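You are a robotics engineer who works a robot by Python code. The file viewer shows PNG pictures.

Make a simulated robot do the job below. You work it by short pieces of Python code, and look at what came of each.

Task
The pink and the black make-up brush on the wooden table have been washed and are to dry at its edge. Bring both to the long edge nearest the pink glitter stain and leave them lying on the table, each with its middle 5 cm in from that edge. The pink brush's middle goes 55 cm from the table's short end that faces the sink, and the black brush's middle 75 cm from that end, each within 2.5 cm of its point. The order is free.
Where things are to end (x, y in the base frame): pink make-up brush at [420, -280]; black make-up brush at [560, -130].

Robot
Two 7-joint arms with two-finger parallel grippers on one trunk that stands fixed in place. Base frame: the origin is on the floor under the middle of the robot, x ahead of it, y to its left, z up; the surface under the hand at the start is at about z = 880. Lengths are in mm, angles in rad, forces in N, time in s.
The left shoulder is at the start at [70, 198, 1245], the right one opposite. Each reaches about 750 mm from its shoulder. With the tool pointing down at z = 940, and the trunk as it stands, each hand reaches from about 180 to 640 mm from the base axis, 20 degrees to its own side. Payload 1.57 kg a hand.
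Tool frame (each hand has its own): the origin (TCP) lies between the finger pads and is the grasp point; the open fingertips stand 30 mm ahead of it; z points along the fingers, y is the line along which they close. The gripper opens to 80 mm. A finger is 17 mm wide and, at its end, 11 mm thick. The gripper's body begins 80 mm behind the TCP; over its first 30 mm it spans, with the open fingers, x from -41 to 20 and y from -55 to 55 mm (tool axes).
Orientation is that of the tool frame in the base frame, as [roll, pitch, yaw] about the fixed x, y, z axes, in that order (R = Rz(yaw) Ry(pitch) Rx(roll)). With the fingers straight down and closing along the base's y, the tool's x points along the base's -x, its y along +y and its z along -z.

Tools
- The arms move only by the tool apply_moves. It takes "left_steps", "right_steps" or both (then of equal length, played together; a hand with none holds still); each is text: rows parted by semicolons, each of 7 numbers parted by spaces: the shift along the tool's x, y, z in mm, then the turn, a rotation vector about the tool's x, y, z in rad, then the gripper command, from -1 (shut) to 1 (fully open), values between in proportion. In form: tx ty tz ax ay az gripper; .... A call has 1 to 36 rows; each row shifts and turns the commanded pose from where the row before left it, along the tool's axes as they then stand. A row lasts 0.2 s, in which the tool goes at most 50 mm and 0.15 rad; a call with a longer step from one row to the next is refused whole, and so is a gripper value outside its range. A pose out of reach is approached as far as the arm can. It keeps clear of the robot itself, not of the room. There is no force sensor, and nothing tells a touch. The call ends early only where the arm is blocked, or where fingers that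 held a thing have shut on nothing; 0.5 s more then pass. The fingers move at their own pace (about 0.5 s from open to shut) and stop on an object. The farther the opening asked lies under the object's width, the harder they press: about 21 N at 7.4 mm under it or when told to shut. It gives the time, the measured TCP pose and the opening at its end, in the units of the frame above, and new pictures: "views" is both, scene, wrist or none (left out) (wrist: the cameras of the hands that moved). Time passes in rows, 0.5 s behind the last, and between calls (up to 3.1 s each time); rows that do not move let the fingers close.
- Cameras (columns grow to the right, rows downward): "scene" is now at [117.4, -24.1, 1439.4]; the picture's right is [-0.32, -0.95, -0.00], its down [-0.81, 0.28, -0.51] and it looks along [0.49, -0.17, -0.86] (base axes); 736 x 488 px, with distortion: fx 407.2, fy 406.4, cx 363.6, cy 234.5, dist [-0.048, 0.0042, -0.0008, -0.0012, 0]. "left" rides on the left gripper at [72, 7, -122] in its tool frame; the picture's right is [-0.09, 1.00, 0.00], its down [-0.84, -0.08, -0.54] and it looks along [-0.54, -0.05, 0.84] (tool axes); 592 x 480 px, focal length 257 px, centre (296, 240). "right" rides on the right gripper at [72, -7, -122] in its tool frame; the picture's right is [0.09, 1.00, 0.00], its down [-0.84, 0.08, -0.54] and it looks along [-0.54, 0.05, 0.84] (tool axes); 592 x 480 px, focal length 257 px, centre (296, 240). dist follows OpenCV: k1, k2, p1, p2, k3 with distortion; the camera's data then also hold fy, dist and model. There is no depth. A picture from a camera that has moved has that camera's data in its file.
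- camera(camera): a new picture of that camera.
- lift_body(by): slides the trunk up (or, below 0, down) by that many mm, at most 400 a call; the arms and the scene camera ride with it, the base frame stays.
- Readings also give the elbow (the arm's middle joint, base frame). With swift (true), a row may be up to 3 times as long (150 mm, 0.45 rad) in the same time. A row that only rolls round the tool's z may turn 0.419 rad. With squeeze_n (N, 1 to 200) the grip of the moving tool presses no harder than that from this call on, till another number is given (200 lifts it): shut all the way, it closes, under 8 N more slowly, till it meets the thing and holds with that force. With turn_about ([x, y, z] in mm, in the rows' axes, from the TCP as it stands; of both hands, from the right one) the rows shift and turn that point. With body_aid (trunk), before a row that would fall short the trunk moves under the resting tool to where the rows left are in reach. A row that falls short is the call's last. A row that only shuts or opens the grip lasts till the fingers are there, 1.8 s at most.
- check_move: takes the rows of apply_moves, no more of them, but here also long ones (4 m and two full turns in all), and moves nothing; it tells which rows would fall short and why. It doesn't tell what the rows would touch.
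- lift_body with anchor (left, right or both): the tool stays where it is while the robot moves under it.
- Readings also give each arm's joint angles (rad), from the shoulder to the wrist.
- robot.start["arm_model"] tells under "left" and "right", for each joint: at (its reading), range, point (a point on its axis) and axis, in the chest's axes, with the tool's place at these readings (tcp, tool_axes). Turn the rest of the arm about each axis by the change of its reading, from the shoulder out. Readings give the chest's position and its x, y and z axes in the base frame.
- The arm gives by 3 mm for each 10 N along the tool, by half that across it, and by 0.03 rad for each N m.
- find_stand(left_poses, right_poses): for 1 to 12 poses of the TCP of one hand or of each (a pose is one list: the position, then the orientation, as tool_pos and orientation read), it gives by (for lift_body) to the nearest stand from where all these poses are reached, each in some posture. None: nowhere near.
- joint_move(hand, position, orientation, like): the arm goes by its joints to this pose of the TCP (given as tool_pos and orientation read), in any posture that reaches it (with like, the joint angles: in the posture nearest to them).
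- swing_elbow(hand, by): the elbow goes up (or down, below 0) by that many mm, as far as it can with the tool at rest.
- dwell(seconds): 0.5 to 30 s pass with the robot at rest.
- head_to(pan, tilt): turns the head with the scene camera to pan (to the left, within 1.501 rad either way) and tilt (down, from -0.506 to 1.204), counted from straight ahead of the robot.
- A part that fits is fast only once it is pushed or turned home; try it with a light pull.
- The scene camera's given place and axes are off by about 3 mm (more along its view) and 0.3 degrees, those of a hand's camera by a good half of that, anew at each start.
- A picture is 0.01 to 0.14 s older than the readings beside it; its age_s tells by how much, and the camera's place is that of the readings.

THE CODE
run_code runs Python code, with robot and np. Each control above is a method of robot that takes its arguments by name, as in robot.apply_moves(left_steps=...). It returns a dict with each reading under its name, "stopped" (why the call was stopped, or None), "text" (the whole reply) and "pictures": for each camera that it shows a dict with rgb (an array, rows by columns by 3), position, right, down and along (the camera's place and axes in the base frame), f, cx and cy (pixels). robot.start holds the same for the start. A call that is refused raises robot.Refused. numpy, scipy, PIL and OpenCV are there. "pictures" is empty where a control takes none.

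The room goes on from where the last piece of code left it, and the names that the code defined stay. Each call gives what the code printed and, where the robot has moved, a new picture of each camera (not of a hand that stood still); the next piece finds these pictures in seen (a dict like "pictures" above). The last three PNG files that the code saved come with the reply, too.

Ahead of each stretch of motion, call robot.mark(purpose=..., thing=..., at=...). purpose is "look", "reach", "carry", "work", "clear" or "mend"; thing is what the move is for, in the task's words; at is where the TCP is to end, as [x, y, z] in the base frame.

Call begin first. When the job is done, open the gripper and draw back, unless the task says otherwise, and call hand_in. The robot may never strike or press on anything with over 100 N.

Request:
begin()

```text
The code runs in /workdir/runs/start0.
clock: 0.0
left_tool_pos: [386.9, -55.3, 1188.4]
left_orientation: [-3.141, 0.0, -3.139]
left_finger_gap: 79.8
left_joint angles: [2.096, 0.222, -1.555, 1.716, 2.094, -1.621, 1.515]
left_elbow: [285.3, 223.9, 1369.8]
right_tool_pos: [367.9, -396.3, 1139.1]
right_orientation: [3.139, -0.003, -3.141]
right_finger_gap: 80.1
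right_joint angles: [0.093, 2.283, -0.342, 1.688, -0.869, 1.326, 3.009]
right_elbow: [82.7, -394.0, 1400.1]
trunk travel left (down, up): [-818.0, 122.0]
chest position: [2.4, -2.0, 1243.5]
chest axes: [[1.0, 0.0002, -0.0021], [-0.0002, 1.0, 0.0014], [0.0021, -0.0014, 1.0]]
head pan, tilt: [-0.33, 1.028]
at 0 s; pictures: scene, right, left
```

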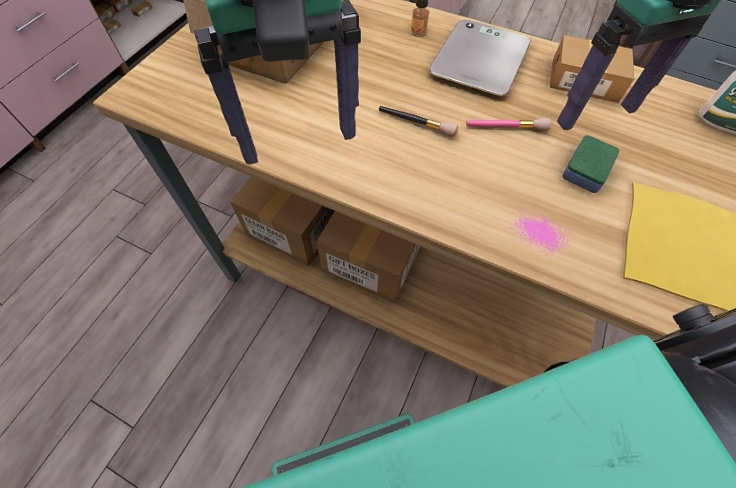

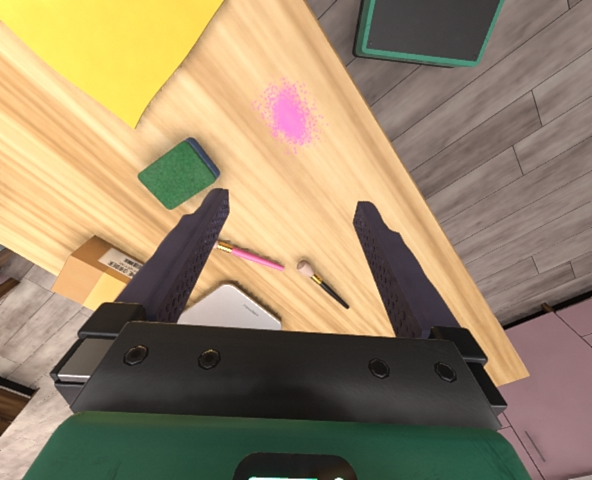

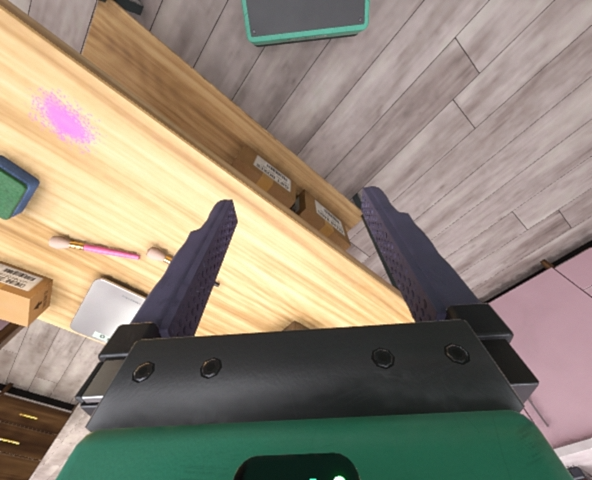

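```python
import cv2, json
from PIL import Image
from scipy.spatial.transform import Rotation as Rot
S=robot.start
print([k for k in S.keys()])
P=S['pictures']
for k,v in P.items():
    print(k,{a:b for a,b in v.items() if a!='rgb'})
print(S['arm_model'])
def crop(p,box,s,name):
    im=Image.fromarray(np.asarray(p['rgb']).astype(np.uint8)).crop(box)
    im=im.resize((im.width*s,im.height*s),Image.BICUBIC); im.save(name)
crop(P['scene'],(360,80,580,160),6,'a.png')
crop(P['right'],(200,220,370,320),7,'b.png')
crop(P['left'],(40,220,240,300),6,'c.png')
```

```text
['stopped', 'text', 'clock', 'left_tool_pos', 'left_orientation', 'left_finger_gap', 'left_joint angles', 'left_elbow', 'right_tool_pos', 'right_orientation', 'right_finger_gap', 'right_joint angles', 'right_elbow', 'trunk travel left (down, up)', 'chest position', 'chest axes', 'head pan, tilt', 'pictures', 'arm_model']
scene {'position': array([ 117.4,  -24.1, 1439.4]), 'right': array([-3.240e-01, -9.461e-01, -6.000e-04]), 'down': array([-0.8109,  0.2781, -0.5148]), 'along': array([ 0.4872, -0.1663, -0.8573]), 'f': 407.2, 'cx': 363.6, 'cy': 234.5, 'fy': 406.4, 'dist': array([-0.048 ,  0.0042, -0.0008, -0.0012,  0.    ]), 'model': 'radial', 'age_s': 0.026}
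right {'position': array([ 295.9, -403.2, 1262.7]), 'right': array([-9.190e-02,  9.958e-01,  5.000e-04]), 'down': array([0.8369, 0.0769, 0.5418]), 'along': array([ 0.5395,  0.0503, -0.8405]), 'f': 257.3, 'cx': 296.0, 'cy': 240.0, 'age_s': 0.046}
left {'position': array([ 315.3,  -47.3, 1310.8]), 'right': array([8.89e-02, 9.96e-01, 1.00e-04]), 'down': array([ 0.8367, -0.0747,  0.5425]), 'along': array([ 0.5404, -0.0481, -0.84  ]), 'f': 257.3, 'cx': 296.0, 'cy': 240.0, 'age_s': 0.057}
{'left': {'at': [2.09562, 0.22131, -1.55456, 1.71531, 2.0944, -1.62089, 1.51495], 'range': [[-1.15192, 2.96706], [-0.40143, 2.56563], [-2.56563, 2.56563], [0.03491, 2.51327], [-2.86234, 2.86234], [-2.00713, 2.00713], [-3.00197, 3.00197]], 'point': [[67.3, 135.3, 0.3], [67.3, 200.1, 0.2], [130.5, 216.6, 36.9], [283.1, 228.0, 126.2], [312.3, 139.2, 145.1], [380.9, -50.7, 155.8], [381.1, -50.9, 100.8]], 'axis': [[0.0, -1.0, 0.0014], [-0.5029, 0.0012, 0.8644], [-0.8433, -0.2201, -0.4903], [0.5059, -0.0171, -0.8624], [-0.0581, 0.9969, -0.0539], [-0.9983, -0.0584, -0.0046], [-0.0049, 0.0035, 1.0]], 'slides': [False, False, False, False, False, False, False], 'tcp': [381.9, -51.5, -54.2], 'tool_axes': [[-1.0, -0.0026, -0.0048], [-0.0026, 1.0, -0.0035], [0.0049, -0.0035, -1.0]]}, 'right': {'at': [0.09215, 2.28254, -0.34139, 1.68791, -0.869, 1.3268, 3.00842], 'range': [[-1.15192, 2.96706], [-0.40143, 2.56563], [-2.56563, 2.56563], [0.03491, 2.51327], [-2.86234, 2.86234], [-2.00713, 2.00713], [-3.00197, 3.00197]], 'point': [[67.3, -131.8, 0.6], [67.3, -196.6, 0.7], [62.7, -253.3, 49.5], [78.7, -391.6, 158.9], [167.9, -425.0, 154.6], [362.2, -393.1, 108.3], [362.4, -393.2, 53.3]], 'axis': [[0.0, -1.0, 0.0014], [-0.9956, -0.0001, -0.0942], [-0.0615, -0.7563, 0.6513], [0.2661, 0.6165, 0.741], [0.9626, -0.1291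, -0.2383], [0.1326, 0.9912, -0.001], [0.0032, -0.0015, -1.0]], 'slides': [False, False, False, False, False, False, False], 'tcp': [362.9, -393.4, -101.7], 'tool_axes': [[-1.0, -0.0002, -0.0032], [-0.0002, 1.0, -0.0015], [0.0032, -0.0015, -1.0]]}}
at 0 s; pictures: a.png, b.png, c.png
```

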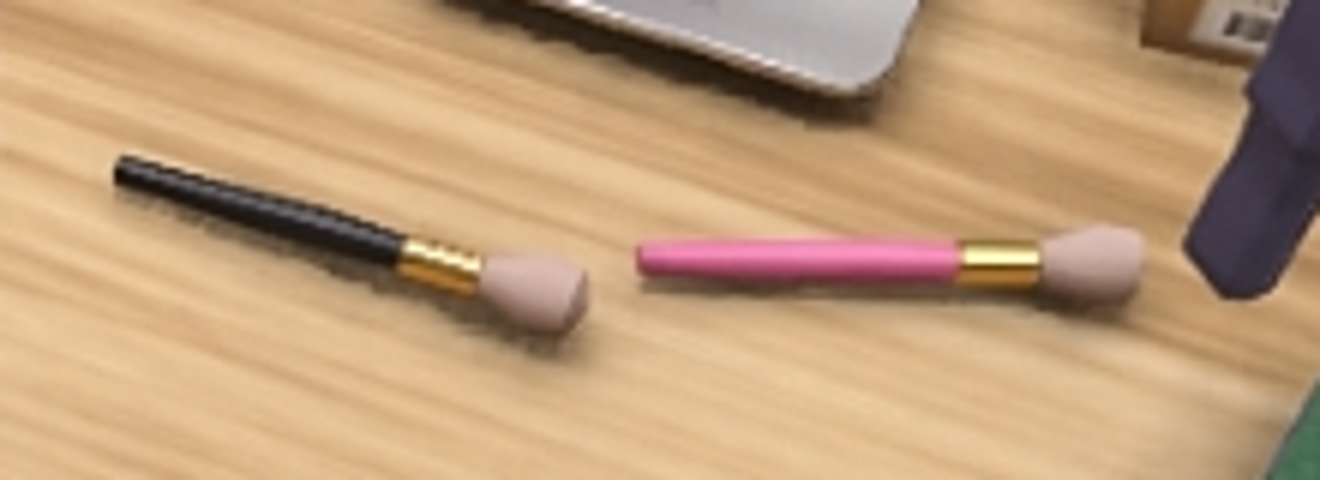

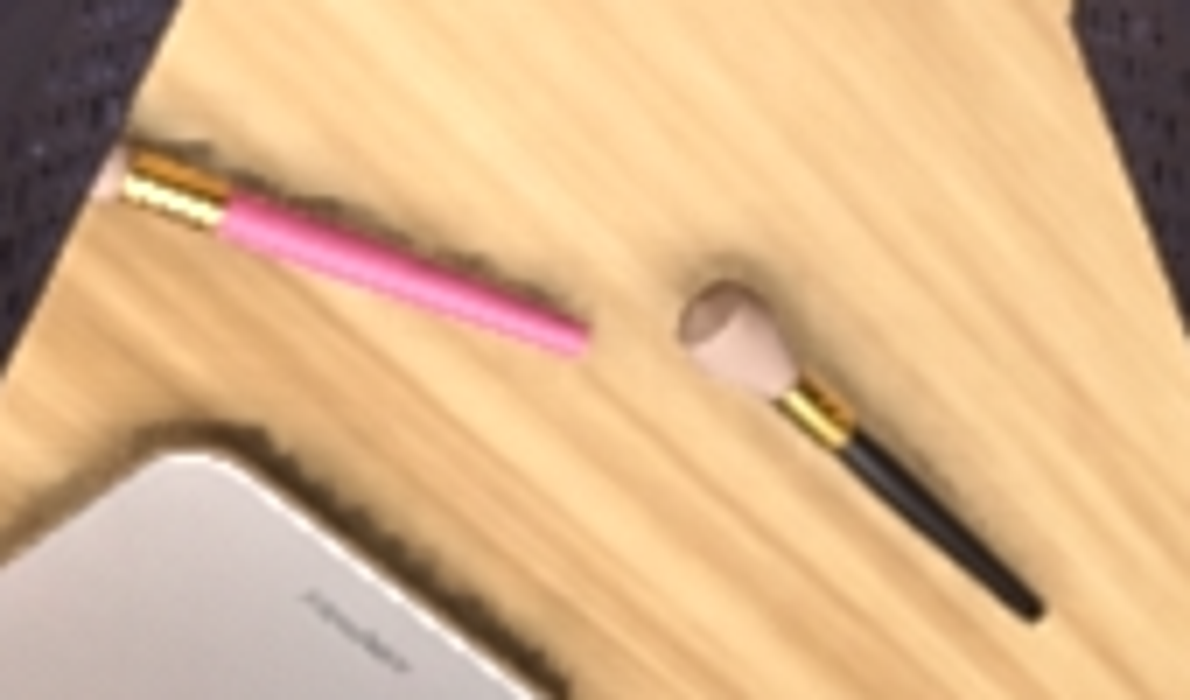

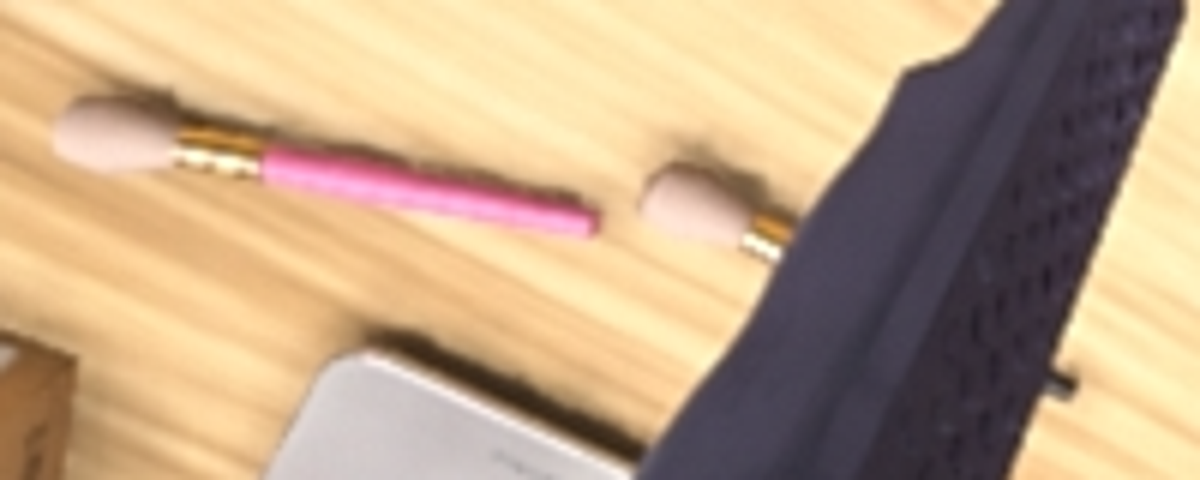

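```python
def ray(p,u,v):
    if 'dist' in p:
        K=np.array([[p['f'],0,p['cx']],[0,p['fy'],p['cy']],[0,0,1]])
        x,y=cv2.undistortPoints(np.array([[[u,v]]],float),K,np.array(p['dist']))[0,0]
    else:
        x,y=(u-p['cx'])/p['f'],(v-p['cy'])/p['f']
    d=np.array(p['along'])+x*np.array(p['right'])+y*np.array(p['down'])
    return np.array(p['position'],float),d/np.linalg.norm(d)
def onz(p,u,v,z):
    o,d=ray(p,u,v); return o+d*(z-o[2])/d[2]
def tri(obs):
    A=np.zeros((3,3));b=np.zeros(3);rs=[ray(*o) for o in obs]
    for o,d in rs:
        M=np.eye(3)-np.outer(d,d);A+=M;b+=M@o
    x=np.linalg.solve(A,b)
    return x.round(1),[round(float(np.linalg.norm(np.cross(x-o,d))),1) for o,d in rs]
def proj(p,X):
    X=np.array(X,float)-p['position']
    c=np.array([X@p['right'],X@p['down'],X@p['along']])
    if 'dist' in p:
        K=np.array([[p['f'],0,p['cx']],[0,p['fy'],p['cy']],[0,0,1]])
        return cv2.projectPoints(c[None],np.zeros(3),np.zeros(3),K,np.array(p['dist']))[0][0,0]
    return np.array([p['cx']+p['f']*c[0]/c[2],p['cy']+p['f']*c[1]/c[2]])
sc=lambda x,y:(P['scene'],360+x/6-.5,80+y/6-.5)
rc=lambda x,y:(P['right'],200+x/7-.5,220+y/7-.5)
lc=lambda x,y:(P['left'],40+x/6-.5,220+y/6-.5)
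pts={
'b_end':[sc(118,171),rc(1037,612),lc(1075,386)],
'b_fer0':[sc(402,253),rc(848,437)],
'b_fer1':[sc(481,276),rc(789,388),lc(750,230)],
'b_tip':[sc(582,303),rc(704,305),lc(643,190)],
'p_end':[sc(639,260),rc(587,342),lc(598,224)],
'p_fer0':[sc(958,263),rc(225,212),lc(263,163)],
'p_fer1':[sc(1041,265),rc(128,175),lc(178,146)],
'p_tip':[sc(1143,265),lc(55,128)]}
for k,o in pts.items(): print(k,tri(o),[onz(*a,888).round(0) for a in o])
crop(P['scene'],(70,70,170,150),8,'a.png')
crop(P['right'],(470,330,570,410),8,'b.png')
Image.fromarray(P['scene']['rgb']).resize((1472,976),Image.BICUBIC).save('c.png')
```

```text
b_end (array([ 697. , -255.7,  881.4]), [2.6, 1.2, 3.7]) [array([ 694., -253.,  888.]), array([ 692., -258.,  888.]), array([ 686., -251.,  888.])]
b_fer0 (array([ 627. , -324.7,  890. ]), [0.5, 0.5]) [array([ 630., -326.,  888.]), array([ 628., -324.,  888.])]
b_fer1 (array([ 607.7, -343.1,  891.2]), [1.3, 1.5, 2.7]) [array([ 612., -346.,  888.]), array([ 612., -343.,  888.]), array([ 607., -344.,  888.])]
b_tip (array([ 584.5, -368.5,  892.8]), [2.4, 1.8, 1.0]) [array([ 591., -371.,  888.]), array([ 586., -369.,  888.]), array([ 587., -373.,  888.])]
p_end (array([ 603.8, -398.1,  884.6]), [1.4, 0.3, 1.6]) [array([ 603., -396.,  888.]), array([ 601., -398.,  888.]), array([ 600., -394.,  888.])]
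p_fer0 (array([ 565.2, -491.4,  891.1]), [1.5, 0.6, 1.4]) [array([ 569., -494.,  888.]), array([ 567., -493.,  888.]), array([ 565., -494.,  888.])]
p_fer1 (array([ 555.4, -514.8,  892.1]), [1.1, 0.3, 1.1]) [array([ 560., -519.,  888.]), array([ 558., -516.,  888.]), array([ 556., -519.,  888.])]
p_tip (array([ 537.5, -535.7,  903.6]), [0.1, 0.1]) [array([ 550., -551.,  888.]), array([ 546., -555.,  888.])]
at 0 s; pictures: a.png, b.png, c.png
```

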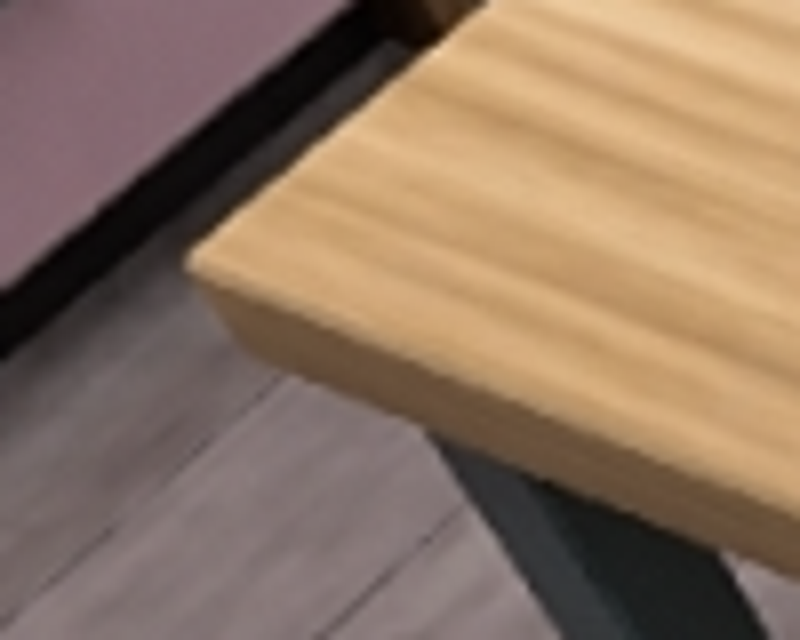

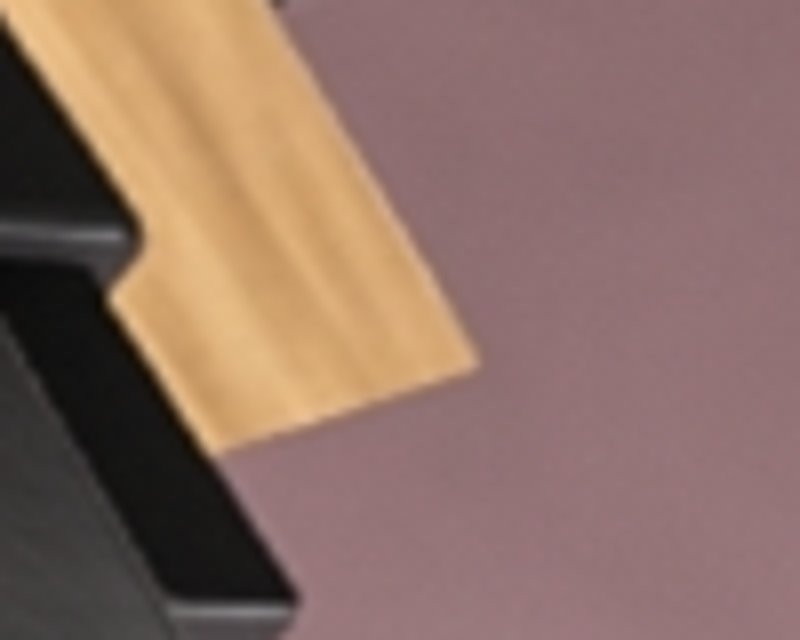

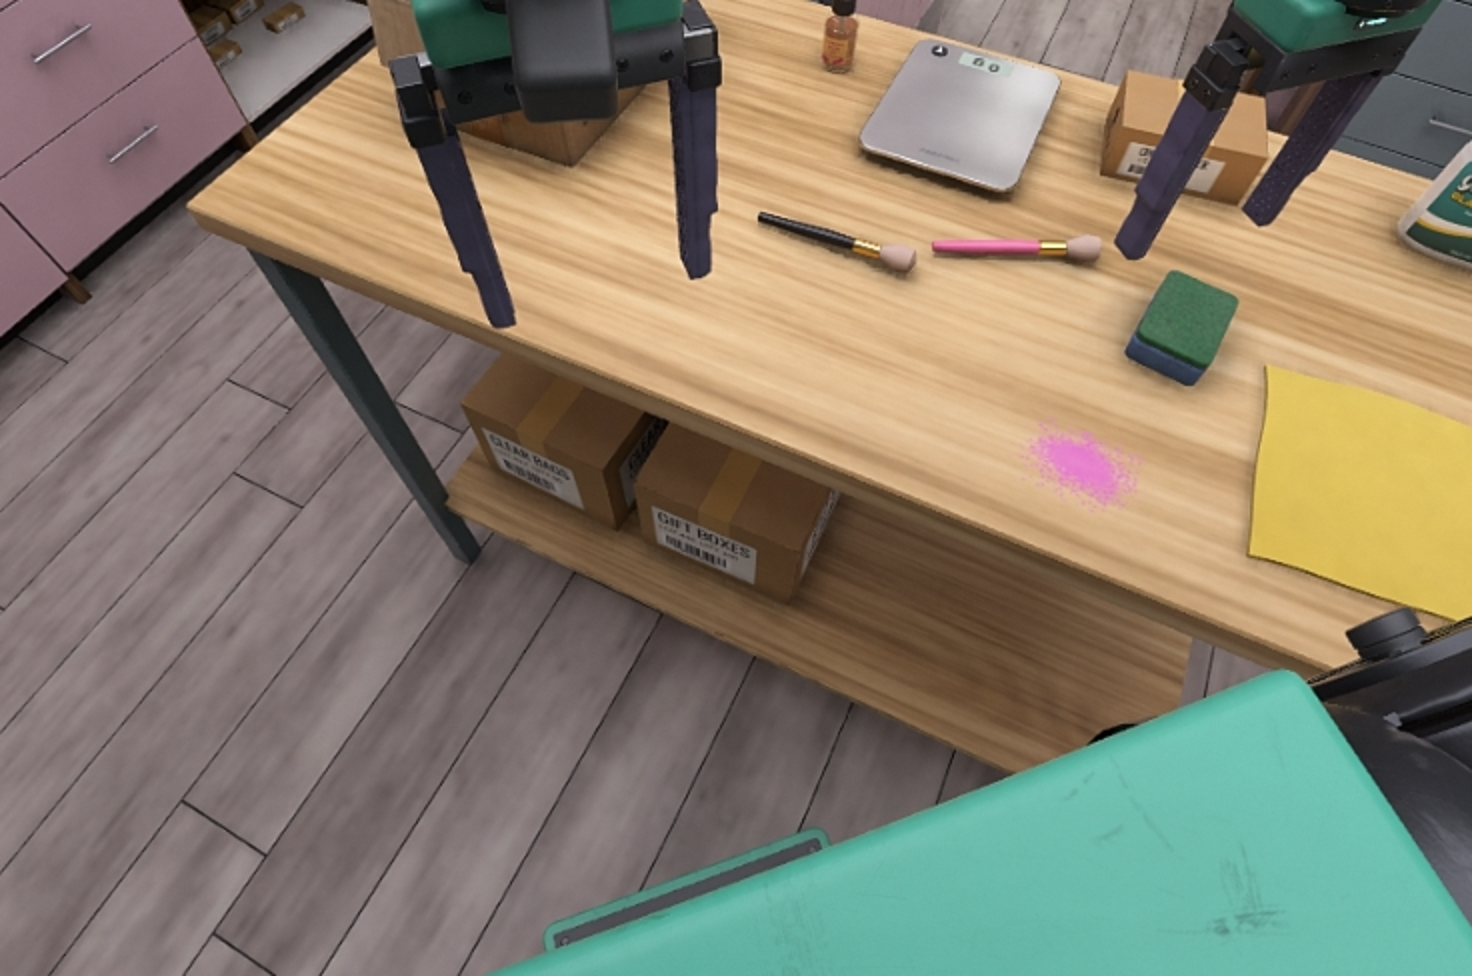

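```python
print('corner',tri([(P['scene'],70+186/8-.5,70+262/8-.5),(P['right'],470+481/8-.5,330+367/8-.5)]))
# stain centre
obs=[]
for k in P:
    im=P[k]['rgb'].astype(float)
    m=(im[...,0]>170)&(im[...,2]>170)&(im[...,2]-im[...,1]>50)
    n,l,st,c=cv2.connectedComponentsWithStats(m.astype(np.uint8))
    i=1+np.argmax(st[1:,4]); obs.append((P[k],*c[i])); print(k,c[i],st[i])
print('stain',tri(obs))
E=[]
for k,uv in [('scene',[(93,102.3),(170,134),(300,184.5),(420,231.5),(600,306),(660,331)]),('right',[(305,0),(400,161),(529.6,375.4)]),('left',[(10,0),(200,150),(398,291)])]:
    for u,v in uv:
        print(k,onz(P[k],u,v,880).round(0))
# ortho view
def ortho(p,z,x0=100,x1=1000,y0=-800,y1=400,s=1):
    ys=np.arange(y1,y0,-1/s);xs=np.arange(x1,x0,-1/s)
    Y,X=np.meshgrid(ys,xs);Q=np.stack([X,Y,np.full_like(X,z)],-1)-p['position']
    a=Q@p['right'];b=Q@p['down'];c=Q@p['along'];a=a/c;b=b/c
    if 'dist' in p:
        k1,k2,p1,p2,k3=p['dist'];r2=a*a+b*b;rr=1+k1*r2+k2*r2*r2
        a,b=a*rr+2*p1*a*b+p2*(r2+2*a*a),b*rr+p1*(r2+2*b*b)+2*p2*a*b
    u=p['cx']+p['f']*a;v=p['cy']+p.get('fy',p['f'])*b
    u[c<=0]=-9
    return cv2.remap(np.ascontiguousarray(p['rgb']),u.astype(np.float32),v.astype(np.float32),cv2.INTER_CUBIC)
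for k,n in zip(P,'abc'):
    o=ortho(P[k],880)
    for x,y in [(420,-280),(560,-130)]:
        cv2.circle(o,(400-y,1000-x),25,(255,0,0),1)
    for x in range(100,1001,100):
        for y in range(-800,401,100): cv2.circle(o,(400-y,1000-x),2,(0,0,255),-1)
    Image.fromarray(o).save(n+'.png')
```

```text
corner (array([923.7, 293.6, 874.1]), [0.1, 0.1])
scene [540.08510638 231.50638298] [524 221  32  23 470]
right [288.96863237 117.58343789] [274  98  30  40 797]
left [ 64.5        120.71082621] [ 46 102  39  37 702]
stain (array([ 345.9, -407. ,  879.4]), [1.9, 0.9, 1.9])
scene [915. 290. 880.]
scene [767. 144. 880.]
scene [567. -61. 880.]
scene [ 411. -220.  880.]
scene [ 205. -423.  880.]
scene [ 143. -484.  880.]
right [ 226. -399.  880.]
right [ 389. -240.  880.]
right [914. 283. 880.]
left [ 207. -395.  880.]
left [ 405. -212.  880.]
left [751. 148. 880.]
at 0 s; pictures: a.png, b.png, c.png
```

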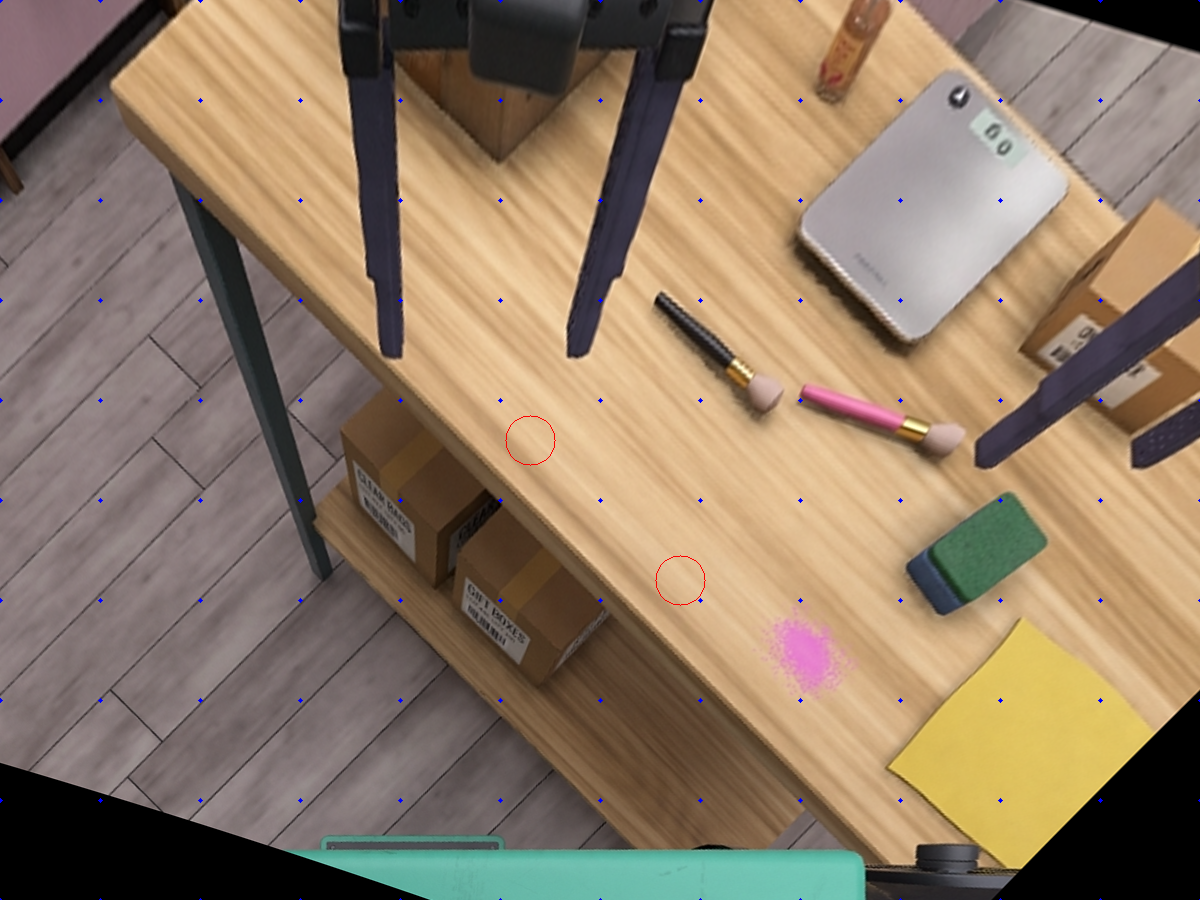

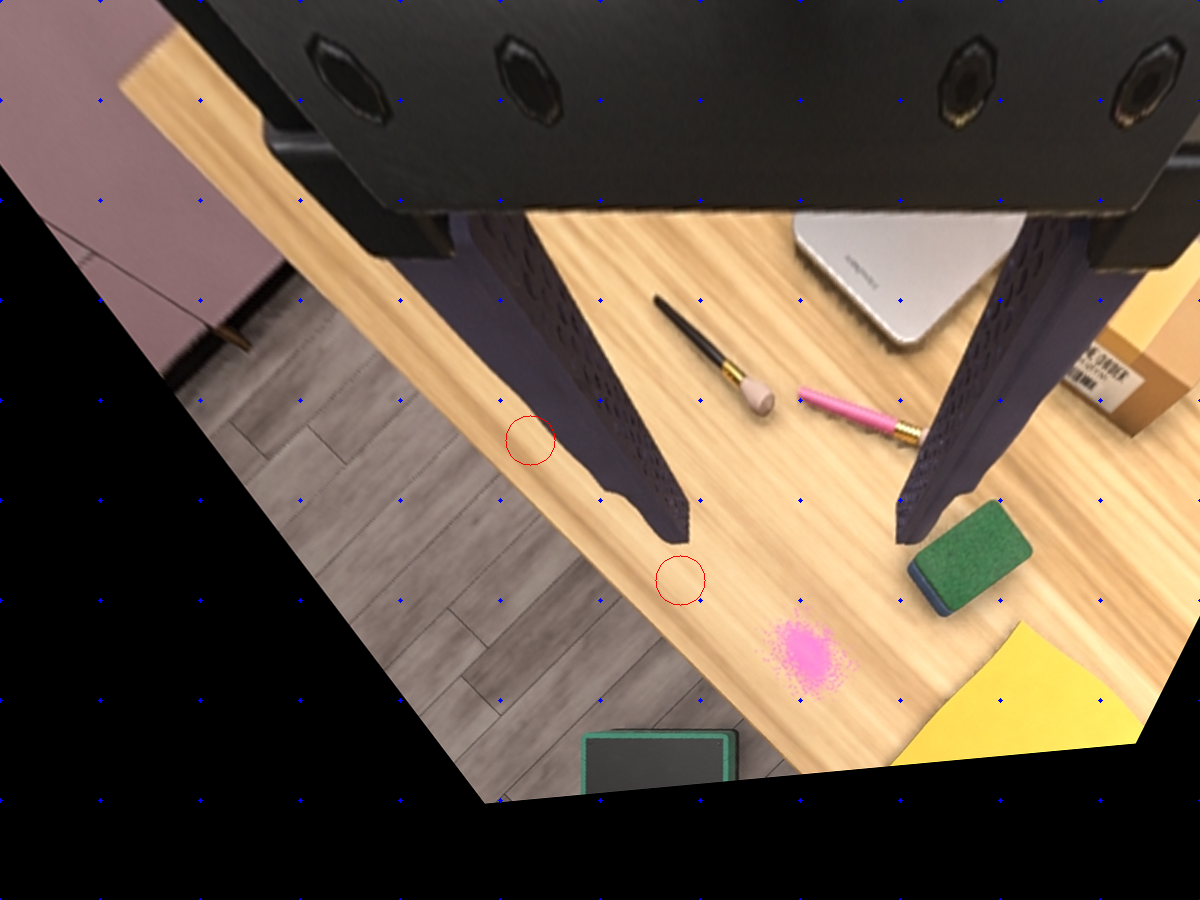

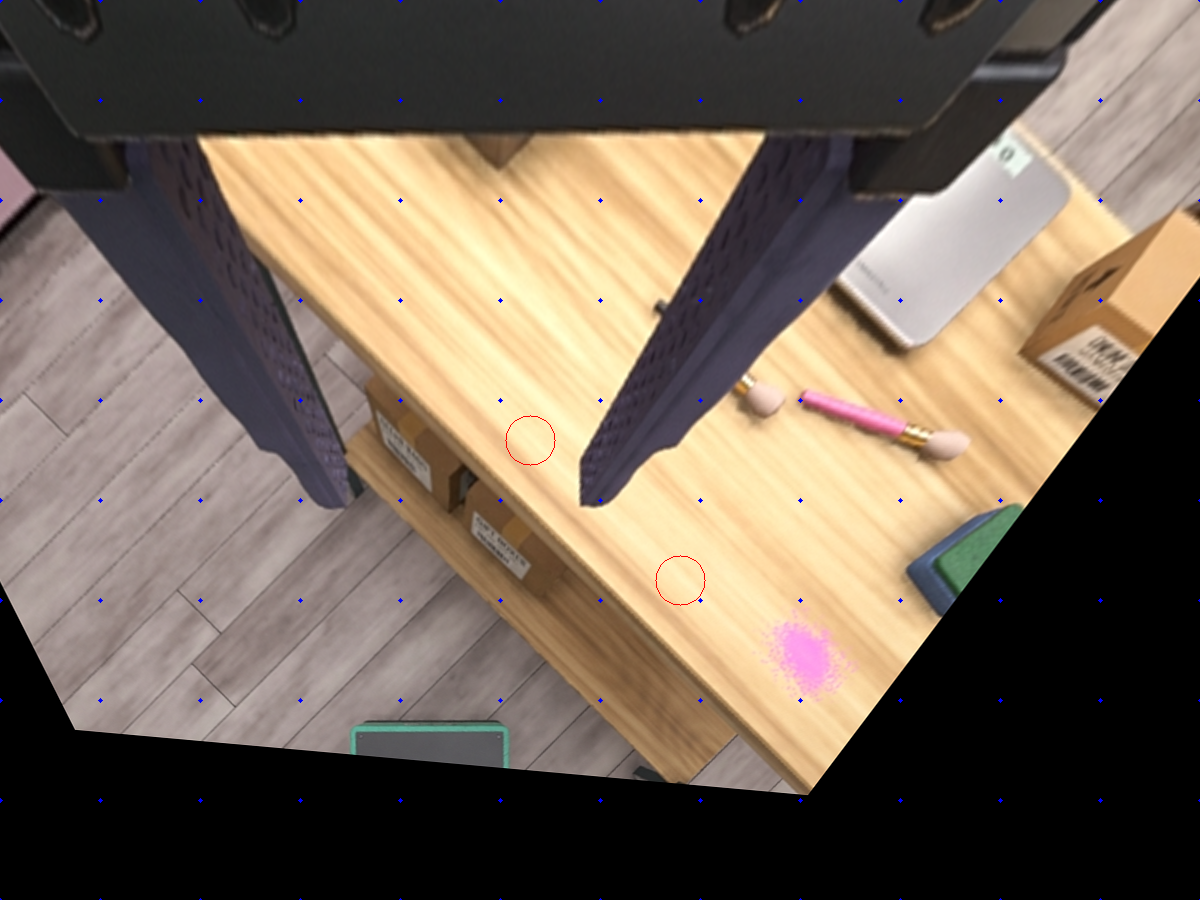

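```python
def Rtool(yaw_deg,lean_along=0,lean_across=0):
    # yaw: brush direction (head->handle end). lean_along: fingers point toward handle end; lean_across: fingers point away from the robot
    R0=np.diag([-1.,1,-1])
    Rz=Rot.from_euler('z',yaw_deg,degrees=True).as_matrix()
    return Rz@Rot.from_euler('x',-lean_across,degrees=True).as_matrix()@Rot.from_euler('y',-lean_along,degrees=True).as_matrix()@R0
def pose(c,R,back=23):
    return list(np.array(c,float)-back*R[:,2])+list(Rot.from_matrix(R).as_euler('xyz'))
print(Rtool(67.5,0,10)[:,2],Rtool(45,20,0)[:,2])
for la,lx in [(0,0),(0,3),(0,5),(0,7),(0,9),(0,12),(0,15),(-10,5),(10,5)]:
    r=robot.find_stand(right_poses=[pose([573,-474,889.5],Rtool(67.5,la,lx))])
    print('pink',la,lx,r['text'])
for la,lx in [(0,0),(10,0),(15,0),(20,0),(25,0),(30,0),(15,5),(20,5)]:
    r=robot.find_stand(right_poses=[pose([640,-312,889.5],Rtool(45,la,lx))])
    print('black',la,lx,r['text'])
```

```text
[ 0.16043    -0.06645228 -0.98480775] [ 0.24184476  0.24184476 -0.93969262]
pink 0 0 by: None
pink 0 3 by: None
pink 0 5 by: None
pink 0 7 by: None
pink 0 9 by: None
pink 0 12 by: None
pink 0 15 by: -100.0
pink -10 5 by: None
pink 10 5 by: None
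black 0 0 by: None
black 10 0 by: None
black 15 0 by: None
black 20 0 by: None
black 25 0 by: None
black 30 0 by: None
black 15 5 by: None
black 20 5 by: None
at 0 s; pictures: scene
```

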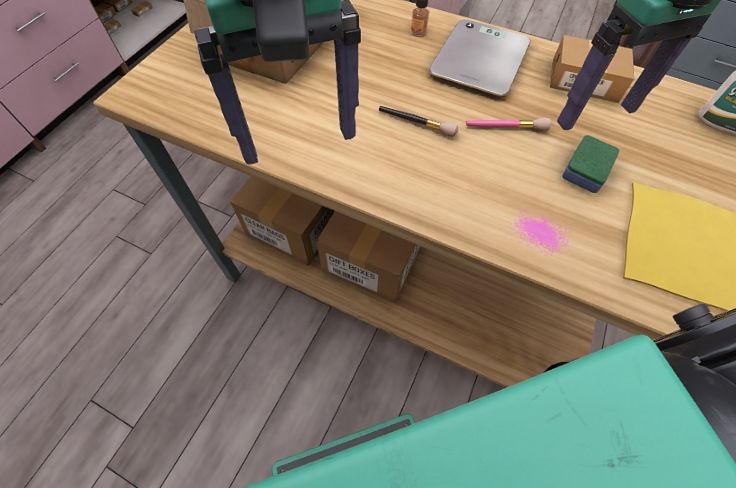

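```python
from scipy.optimize import least_squares
AM=S['arm_model']
CH=np.array(S['chest position']);CA=np.array(S['chest axes']).T
def fk(q,hand='right',dz=0,ch=None):
    m=AM[hand];R=np.eye(3);t=np.zeros(3);pts=[]
    for i in range(7):
        p=np.array(m['point'][i]);a=np.array(m['axis'][i]);a=a/np.linalg.norm(a)
        pts.append(R@p+t)
        Ri=Rot.from_rotvec(a*(q[i]-m['at'][i])).as_matrix()
        t=R@(p-Ri@p)+t;R=R@Ri
    c=(CH if ch is None else np.array(ch))+[0,0,dz]
    return c+CA@(R@np.array(m['tcp'])+t),CA@R@np.array(m['tool_axes']).T,[c+CA@p for p in pts]
q0=np.array(S['right_joint angles'])
p,R,pts_=fk(q0);print(p,R.round(3),np.round(pts_))
for e in [0.035,0.1,0.2,0.3,0.4,0.5,0.6,0.8]:
    q=q0.copy();q[3]=e;_,_,pp=fk(q);print(e,np.linalg.norm(pp[5]-pp[1]))
def wd(c,R,back=23):
    w=np.array(c)-(back+210)*R[:,2];d=w-pts_[1];return round(np.hypot(*d[:2]),1),round(d[2],1)
for la,lx in [(0,12),(0,13),(0,14),(0,15),(0,18),(0,20),(0,25),(-20,12),(20,15)]:
    R=Rtool(67.5,la,lx);c=[573,-474,889.5]
    print('pink',la,lx,wd(c,R),robot.find_stand(right_poses=[pose(c,R)])['text'])
for la,lx in [(30,0),(35,0),(40,0),(45,0),(30,5),(20,8),(20,10),(15,12),(10,15),(25,10),(20,15)]:
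    R=Rtool(45,la,lx);c=[640,-312,889.5]
    print('black',la,lx,wd(c,R),robot.find_stand(right_poses=[pose(c,R)])['text'])
```

```text
[ 365.27093303 -395.35538021 1140.66924217] [[-1.     0.001  0.002]
 [ 0.001  1.    -0.001]
 [-0.002 -0.001 -1.   ]] [[  70. -134. 1244.]
 [  70. -199. 1244.]
 [  65. -255. 1293.]
 [  81. -394. 1402.]
 [ 171. -427. 1397.]
 [ 365. -395. 1351.]
 [ 365. -395. 1296.]]
0.035 538.2085256285636
0.1 538.0970451858437
0.2 536.8258059882274
0.3 534.2247047829106
0.4 530.3004175535285
0.5 525.0630232982767
0.6 518.5259865718382
0.8 501.6236313844023
pink 0 12 (np.float64(525.6), np.float64(-126.4)) by: None
pink 0 13 (np.float64(521.6), np.float64(-127.3)) by: None
pink 0 14 (np.float64(517.7), np.float64(-128.2)) by: -100.0
pink 0 15 (np.float64(513.8), np.float64(-129.2)) by: -100.0
pink 0 18 (np.float64(502.2), np.float64(-132.7)) by: -100.0
pink 0 20 (np.float64(494.5), np.float64(-135.3)) by: -100.0
pink 0 25 (np.float64(475.9), np.float64(-143.1)) by: -100.0
pink -20 12 (np.float64(525.1), np.float64(-140.1)) by: None
pink 20 15 (np.float64(532.8), np.float64(-142.8)) by: None
black 30 0 (np.float64(525.7), np.float64(-152.5)) by: None
black 35 0 (np.float64(519.2), np.float64(-163.4)) by: -200.0
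black 40 0 (np.float64(513.5), np.float64(-175.8)) by: -200.0
black 45 0 (np.float64(508.7), np.float64(-189.5)) by: -200.0
black 30 5 (np.float64(509.6), np.float64(-153.3)) by: -100.0
black 20 8 (np.float64(514.2), np.float64(-137.5)) by: -100.0
black 20 10 (np.float64(507.6), np.float64(-138.7)) by: -100.0
black 15 12 (np.float64(509.6), np.float64(-134.1)) by: -100.0
black 10 15 (np.float64(509.6), np.float64(-132.6)) by: -100.0
black 25 10 (np.float64(500.0), np.float64(-146.3)) by: -100.0
black 20 15 (np.float64(491.3), np.float64(-142.8)) by: -100.0
at 0 s; pictures: scene
```

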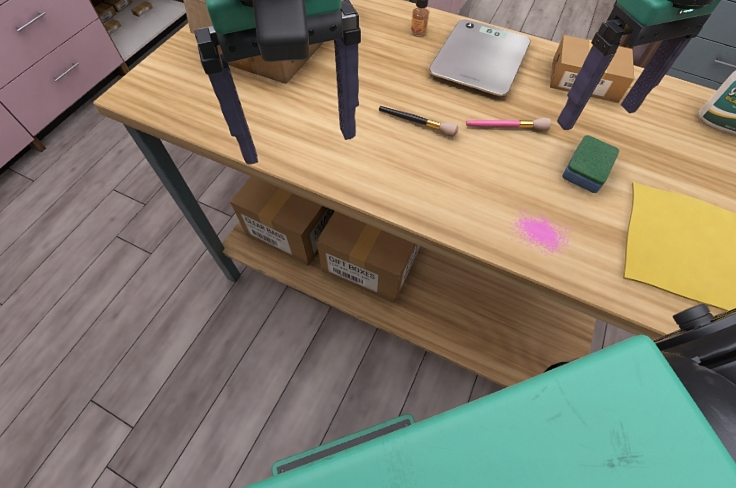

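```python
def getpose(r,h='right'):
    return np.array(r[h+'_tool_pos'],float),Rot.from_euler('xyz',r[h+'_orientation']).as_matrix()
def rows(p,R,seq):
    out=[]
    for p2,R2,g in seq:
        t=R.T@(np.array(p2)-p);a=Rot.from_matrix(R.T@R2).as_rotvec()
        out.append(' '.join(['%.2f'%x for x in t]+['%.4f'%x for x in a]+['%.3f'%g]));p,R=np.array(p2),R2
    return '; '.join(out)
G=lambda mm:mm/40-1
p0,R0=getpose(S)
for nm,c,yaw,L in [('pink',[573,-474,889.5],67.5,[(0,8),(0,10),(0,11),(0,12),(0,13),(0,14),(0,16)]),('black',[640,-312,889.5],45,[(25,0),(30,0),(35,0),(30,4),(25,6)])]:
  for la,lx in L:
    R=Rtool(yaw,la,lx);p=np.array(c)-25*R[:,2]+[0,0,120]
    r=robot.check_move(right_steps=rows(p0,R0,[(p+[0,0,50],R,0),(p,R,0)]))
    print(nm,la,lx,wd(c,R,25),r['text'])
crop(P['right'],(170,170,420,280),5,'a.png')
crop(P['scene'],(200,80,380,180),7,'b.png')
```

```text
pink 0 8 (np.float64(541.2), np.float64(-121.6)) right hand would fall short: row 1, 2 (row 1: joint 1, 2 at its end (1 is at the shoulder); short by 6.0 mm and 0.035 rad; another posture of the arm reaches the last pose; with body_aid the robot looks for a place from which the rows are in reach)
pink 0 10 (np.float64(533.1), np.float64(-122.9)) every row is in reach
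pink 0 11 (np.float64(529.1), np.float64(-123.6)) every row is in reach
pink 0 12 (np.float64(525.1), np.float64(-124.4)) every row is in reach
pink 0 13 (np.float64(521.2), np.float64(-125.3)) every row is in reach
pink 0 14 (np.float64(517.2), np.float64(-126.3)) every row is in reach
pink 0 16 (np.float64(509.3), np.float64(-128.4)) every row is in reach
black 25 0 (np.float64(532.7), np.float64(-141.3)) right hand would fall short: row 1, 2 (row 1: joint 1, 2 at its end (1 is at the shoulder); short by 8.0 mm and 0.017 rad; another posture of the arm reaches the last pose; with body_aid the robot looks for a place from which the rows are in reach)
black 30 0 (np.float64(525.3), np.float64(-150.8)) right hand would fall short: row 2 (row 2: joint 1, 2 at its end (1 is at the shoulder); short by 23.0 mm and 0.0 rad; another posture of the arm reaches the last pose; with body_aid the robot looks for a place from which the rows are in reach)
black 35 0 (np.float64(518.8), np.float64(-161.8)) every row is in reach
black 30 4 (np.float64(512.3), np.float64(-151.3)) every row is in reach
black 25 6 (np.float64(512.6), np.float64(-142.5)) every row is in reach
at 0 s; pictures: scene, a.png, b.png
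```

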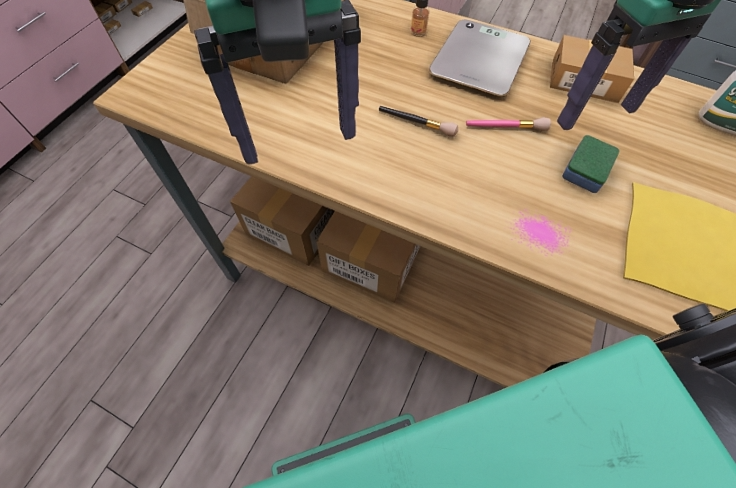

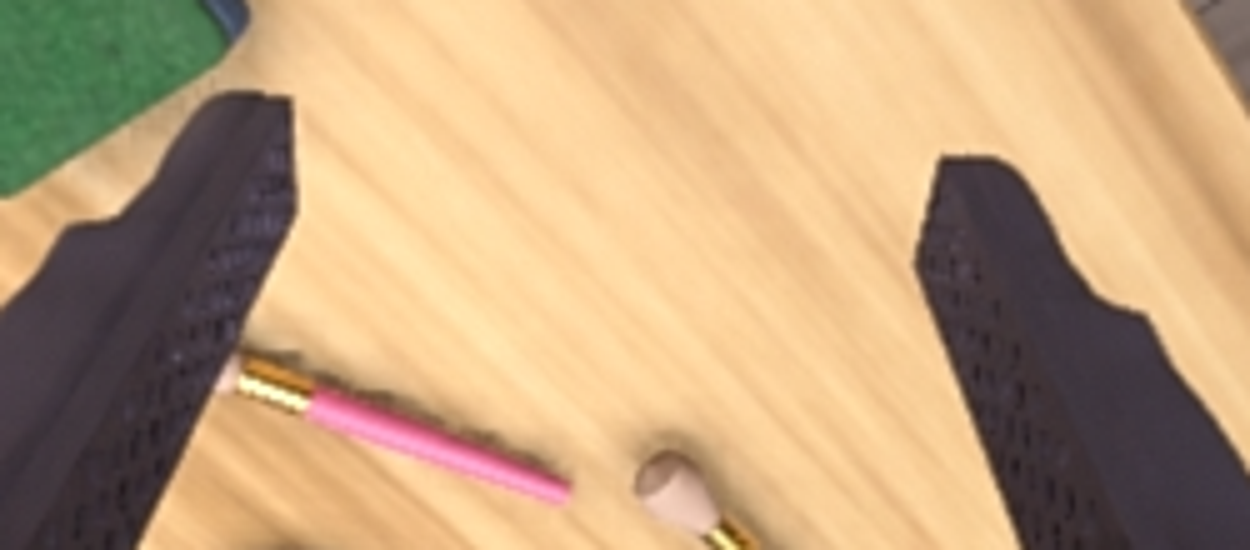

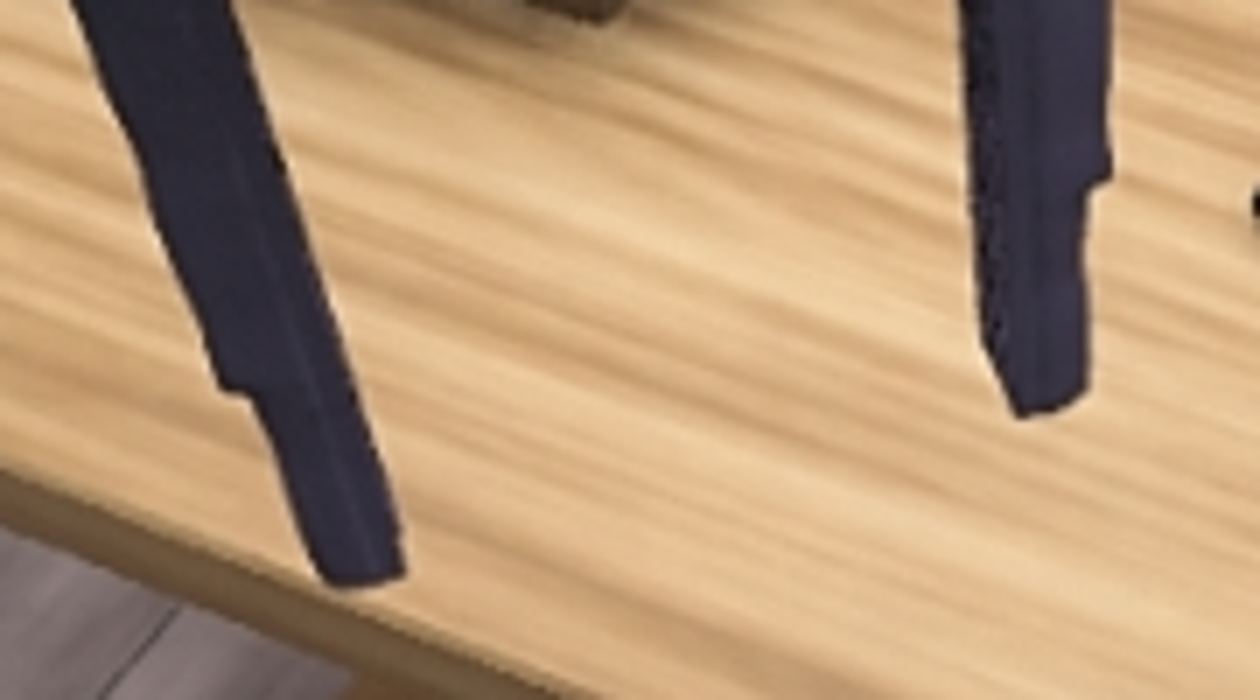

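```python
rng_=np.array(AM['right']['range'])
def ik(p,R,qs,dz=0,w=0.5):
    def f(q):
        a,b,_=fk(q,dz=dz)
        return np.r_[a-p,300*Rot.from_matrix(b.T@R).as_rotvec(),w*(q-qs)]
    s=least_squares(f,np.clip(qs,rng_[:,0]+.06,rng_[:,1]-.06),bounds=(rng_[:,0]+.05,rng_[:,1]-.05))
    return s.x,np.linalg.norm(s.fun[:6])
Rp=Rtool(67.5,0,13);cp=np.array([573,-474,889.3])
pre=cp-25*Rp[:,2]-55*Rp[:,2]+[0,0,120]
print(pre)
rs=np.random.default_rng(0);sols=[]
for i in range(60):
    qs=q0 if i==0 else np.array([rs.uniform(1,1.8),rs.uniform(.2,1),rs.uniform(-2.5,2.5),.6,rs.uniform(-2.5,2.5),rs.choice([-1.3,1.3]),rs.uniform(-3,3)])
    q,e=ik(pre,Rp,qs)
    if e<1:
        path=[fk(q0+(q-q0)*t) for t in np.linspace(0,1,21)]
        T=np.array([a[0] for a in path])
        sols.append((np.linalg.norm(np.diff(T,axis=0),axis=1).sum(),q,path[-1][2][3],T[:,2].min(),max(np.degrees(np.arccos(-a[1][2,2].clip(-1,1))) for a in path)))
for s in sorted(sols,key=lambda s:s[0])[:25]: print(round(s[0]),s[1].round(2),s[2].round(),round(s[3]),round(s[4]))
```

```text
[ 556.37378601 -467.11319667 1087.24960518]
216 [-0.95  2.4   0.12  0.76 -0.5   1.13  1.51] [ 238. -364. 1329.] 1087 13
335 [ 1.24  0.82 -0.39  0.73 -2.47  1.71  1.55] [ 246. -375. 1211.] 1083 19
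335 [ 1.23  0.82 -0.36  0.73 -2.49  1.72  1.54] [ 246. -374. 1209.] 1084 19
335 [ 1.36  0.9  -0.74  0.68 -2.19  1.63  1.6 ] [ 240. -383. 1228.] 1071 16
337 [ 1.4   0.92 -0.85  0.67 -2.11  1.6   1.61] [ 239. -384. 1233.] 1066 16
342 [ 1.17  0.74 -0.11  0.77 -2.71  1.77  1.49] [ 252. -365. 1196.] 1087 22
343 [ 1.48  0.94 -1.06  0.66 -1.97  1.56  1.63] [ 237. -386. 1242.] 1055 15
347 [ 1.15  0.7  -0.    0.8  -2.81  1.79  1.45] [ 256. -359. 1191.] 1087 24
347 [ 1.15  0.7  -0.    0.8  -2.81  1.79  1.45] [ 256. -359. 1191.] 1087 24
347 [ 1.15  0.7  -0.    0.8  -2.81  1.79  1.45] [ 256. -359. 1191.] 1087 24
347 [ 1.15  0.7  -0.    0.8  -2.81  1.79  1.45] [ 256. -359. 1191.] 1087 24
347 [ 1.15  0.7  -0.    0.8  -2.81  1.79  1.45] [ 256. -359. 1191.] 1087 24
347 [ 1.15  0.7  -0.    0.8  -2.81  1.79  1.45] [ 256. -359. 1191.] 1087 24
348 [ 1.53  0.95 -1.19  0.65 -1.88  1.53  1.63] [ 236. -387. 1247.] 1048 16
387 [ 1.79  0.96 -1.82  0.65 -1.45  1.4   1.64] [ 233. -387. 1273.] 1010 19
401 [ 1.86  0.95 -1.99  0.65 -1.34  1.37  1.64] [ 233. -386. 1280.] 1000 21
407 [ 1.88  0.94 -2.05  0.65 -1.29  1.35  1.63] [ 233. -386. 1283.] 995 22
425 [ 1.95  0.92 -2.24  0.66 -1.16  1.31  1.62] [ 233. -384. 1291.] 984 24
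456 [ 2.05  0.87 -2.52  0.68 -0.95  1.25  1.6 ] [ 234. -379. 1303.] 966 28
749 [ 1.58  1.03 -1.44  1.15  1.41 -1.51 -1.06] [ 223. -398. 1249.] 1085 87
799 [ 1.39  0.99 -1.12  1.14  1.25 -1.6  -1.09] [ 228. -393. 1228.] 1087 90
837 [ 1.27  0.93 -0.9   1.12  1.11 -1.67 -1.12] [ 234. -386. 1212.] 1087 93
855 [ 1.23  0.9  -0.8   1.11  1.04 -1.7  -1.15] [ 237. -382. 1204.] 1087 94
883 [ 1.17  0.84 -0.66  1.1   0.93 -1.74 -1.18] [ 243. -374. 1194.] 1087 96
1070 [ 1.12  0.48 -0.04  0.94  0.25 -1.86 -1.47] [ 282. -313. 1172.] 1087 111
at 0 s; pictures: none, as the robot has not moved
```

```python
qa,e=ik(pre,Rp,np.array([1.36,.9,-.74,.68,-2.19,1.63,1.6]))
for t in np.linspace(0,1,9):
    a,b,c=fk(q0+(qa-q0)*t);print(a.round(),c[3].round())
q=qa
for nm,c,R in [('pink',cp,Rp),('pink up',cp+[-20,10,50],Rp),('pink place',[421,-277,889.3],Rtool(45,0,13)),('pink place0',[421,-277,889.3],Rtool(45,0,0)),('mid',[520,-320,950],Rtool(45,20,4)),('black',[638,-315,889.3],Rtool(45,28,4)),('black place',[563,-135,889.3],Rtool(45,28,4))]:
    q,e=ik(np.array(c)-25*R[:,2],R,q,dz=-130);print(nm,q.round(2),round(e,2),fk(q,dz=-130)[2][3].round(),wd(c,R,25))
```

```text
[ 365. -395. 1141.] [  81. -394. 1402.]
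[ 377. -447. 1148.] [  65. -418. 1366.]
[ 387. -489. 1142.] [  62. -436. 1326.]
[ 401. -519. 1126.] [  72. -446. 1287.]
[ 422. -535. 1104.] [  94. -449. 1253.]
[ 450. -535. 1085.] [ 126. -443. 1228.]
[ 485. -521. 1072.] [ 163. -430. 1215.]
[ 522. -497. 1072.] [ 203. -410. 1215.]
[ 556. -467. 1087.] [ 240. -383. 1228.]
pink [ 1.31  0.84 -0.74  0.55 -2.2   1.51  1.55] 0.0 [ 250. -372. 1088.] (np.float64(521.2), np.float64(-125.5))
pink up [ 1.32  0.94 -0.73  0.78 -2.16  1.66  1.64] 0.0 [ 231. -390. 1094.] (np.float64(498.8), np.float64(-75.5))
pink place [ 0.95  1.2  -0.8   1.91 -1.94  1.77  2.92] 0.0 [ 170. -424. 1066.] (np.float64(316.5), np.float64(-125.5))
pink place0 [ 0.96  1.15 -0.78  1.69 -1.79  1.82  2.78] 0.0 [ 180. -418. 1061.] (np.float64(359.9), np.float64(-119.5))
mid [ 1.04  1.12 -0.65  1.36 -1.73  1.62  2.45] 0.0 [ 189. -416. 1069.] (np.float64(417.5), np.float64(-73.5))
black [ 1.21  0.7  -0.71  0.61 -1.85  1.37  2.08] 0.0 [ 267. -345. 1062.] (np.float64(514.1), np.float64(-147.5))
black place [ 0.99  0.76 -0.78  1.46 -1.95  1.37  2.81] 0.0 [ 243. -356. 1024.] (np.float64(405.0), np.float64(-147.5))
at 0 s; pictures: none, as the robot has not moved
```

```python
robot.mark(purpose='reach',thing='pink make-up brush',at=[float(x) for x in (cp-25*Rp[:,2]).round()])
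r=robot.joint_move(hand='right',position=[float(x) for x in pre],orientation=[float(x) for x in Rot.from_matrix(Rp).as_euler('xyz')],like=[float(x) for x in qa])
print(r['text'])
if r['stopped'] is None and np.linalg.norm(np.array(r['right_tool_pos'])-pre)<10:
    r=robot.lift_body(by=-120)
    print(r['text'])
```

```text
clock: 3.5
left_tool_pos: [386.7, -55.7, 1188.3]
left_orientation: [-3.141, 0.0, -3.139]
left_finger_gap: 79.8
left_joint angles: [2.093, 0.222, -1.553, 1.719, 2.093, -1.621, 1.518]
left_elbow: [285.4, 225.6, 1370.5]
right_tool_pos: [556.4, -466.7, 1087.8]
right_orientation: [-2.916, 0.002, -1.962]
right_finger_gap: 80.1
right_joint angles: [1.346, 0.923, -0.759, 0.723, -2.164, 1.634, 1.618]
right_elbow: [238.1, -384.4, 1228.3]
trunk travel left (down, up): [-818.0, 122.0]
chest position: [3.6, -1.9, 1244.9]
chest axes: [[1.0, 0.0, -0.0027], [0.0, 1.0, 0.0016], [0.0027, -0.0016, 1.0]]
head pan, tilt: [-0.33, 1.028]
clock: 5.5
left_tool_pos: [386.0, -55.0, 1068.6]
left_orientation: [-3.141, 0.0, -3.141]
left_finger_gap: 79.8
left_joint angles: [2.094, 0.22, -1.552, 1.716, 2.094, -1.621, 1.517]
left_elbow: [285.0, 225.6, 1247.8]
right_tool_pos: [555.9, -466.8, 967.8]
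right_orientation: [-2.916, 0.002, -1.962]
right_finger_gap: 80.1
right_joint angles: [1.342, 0.922, -0.747, 0.723, -2.173, 1.635, 1.616]
right_elbow: [235.4, -386.9, 1106.7]
trunk travel left (down, up): [-698.0, 242.0]
chest position: [3.6, -0.5, 1124.3]
chest axes: [[1.0, 0.0, -0.0026], [0.0, 1.0, 0.0014], [0.0026, -0.0014, 1.0]]
head pan, tilt: [-0.33, 1.028]
at 6 s; pictures: scene, right, left
```

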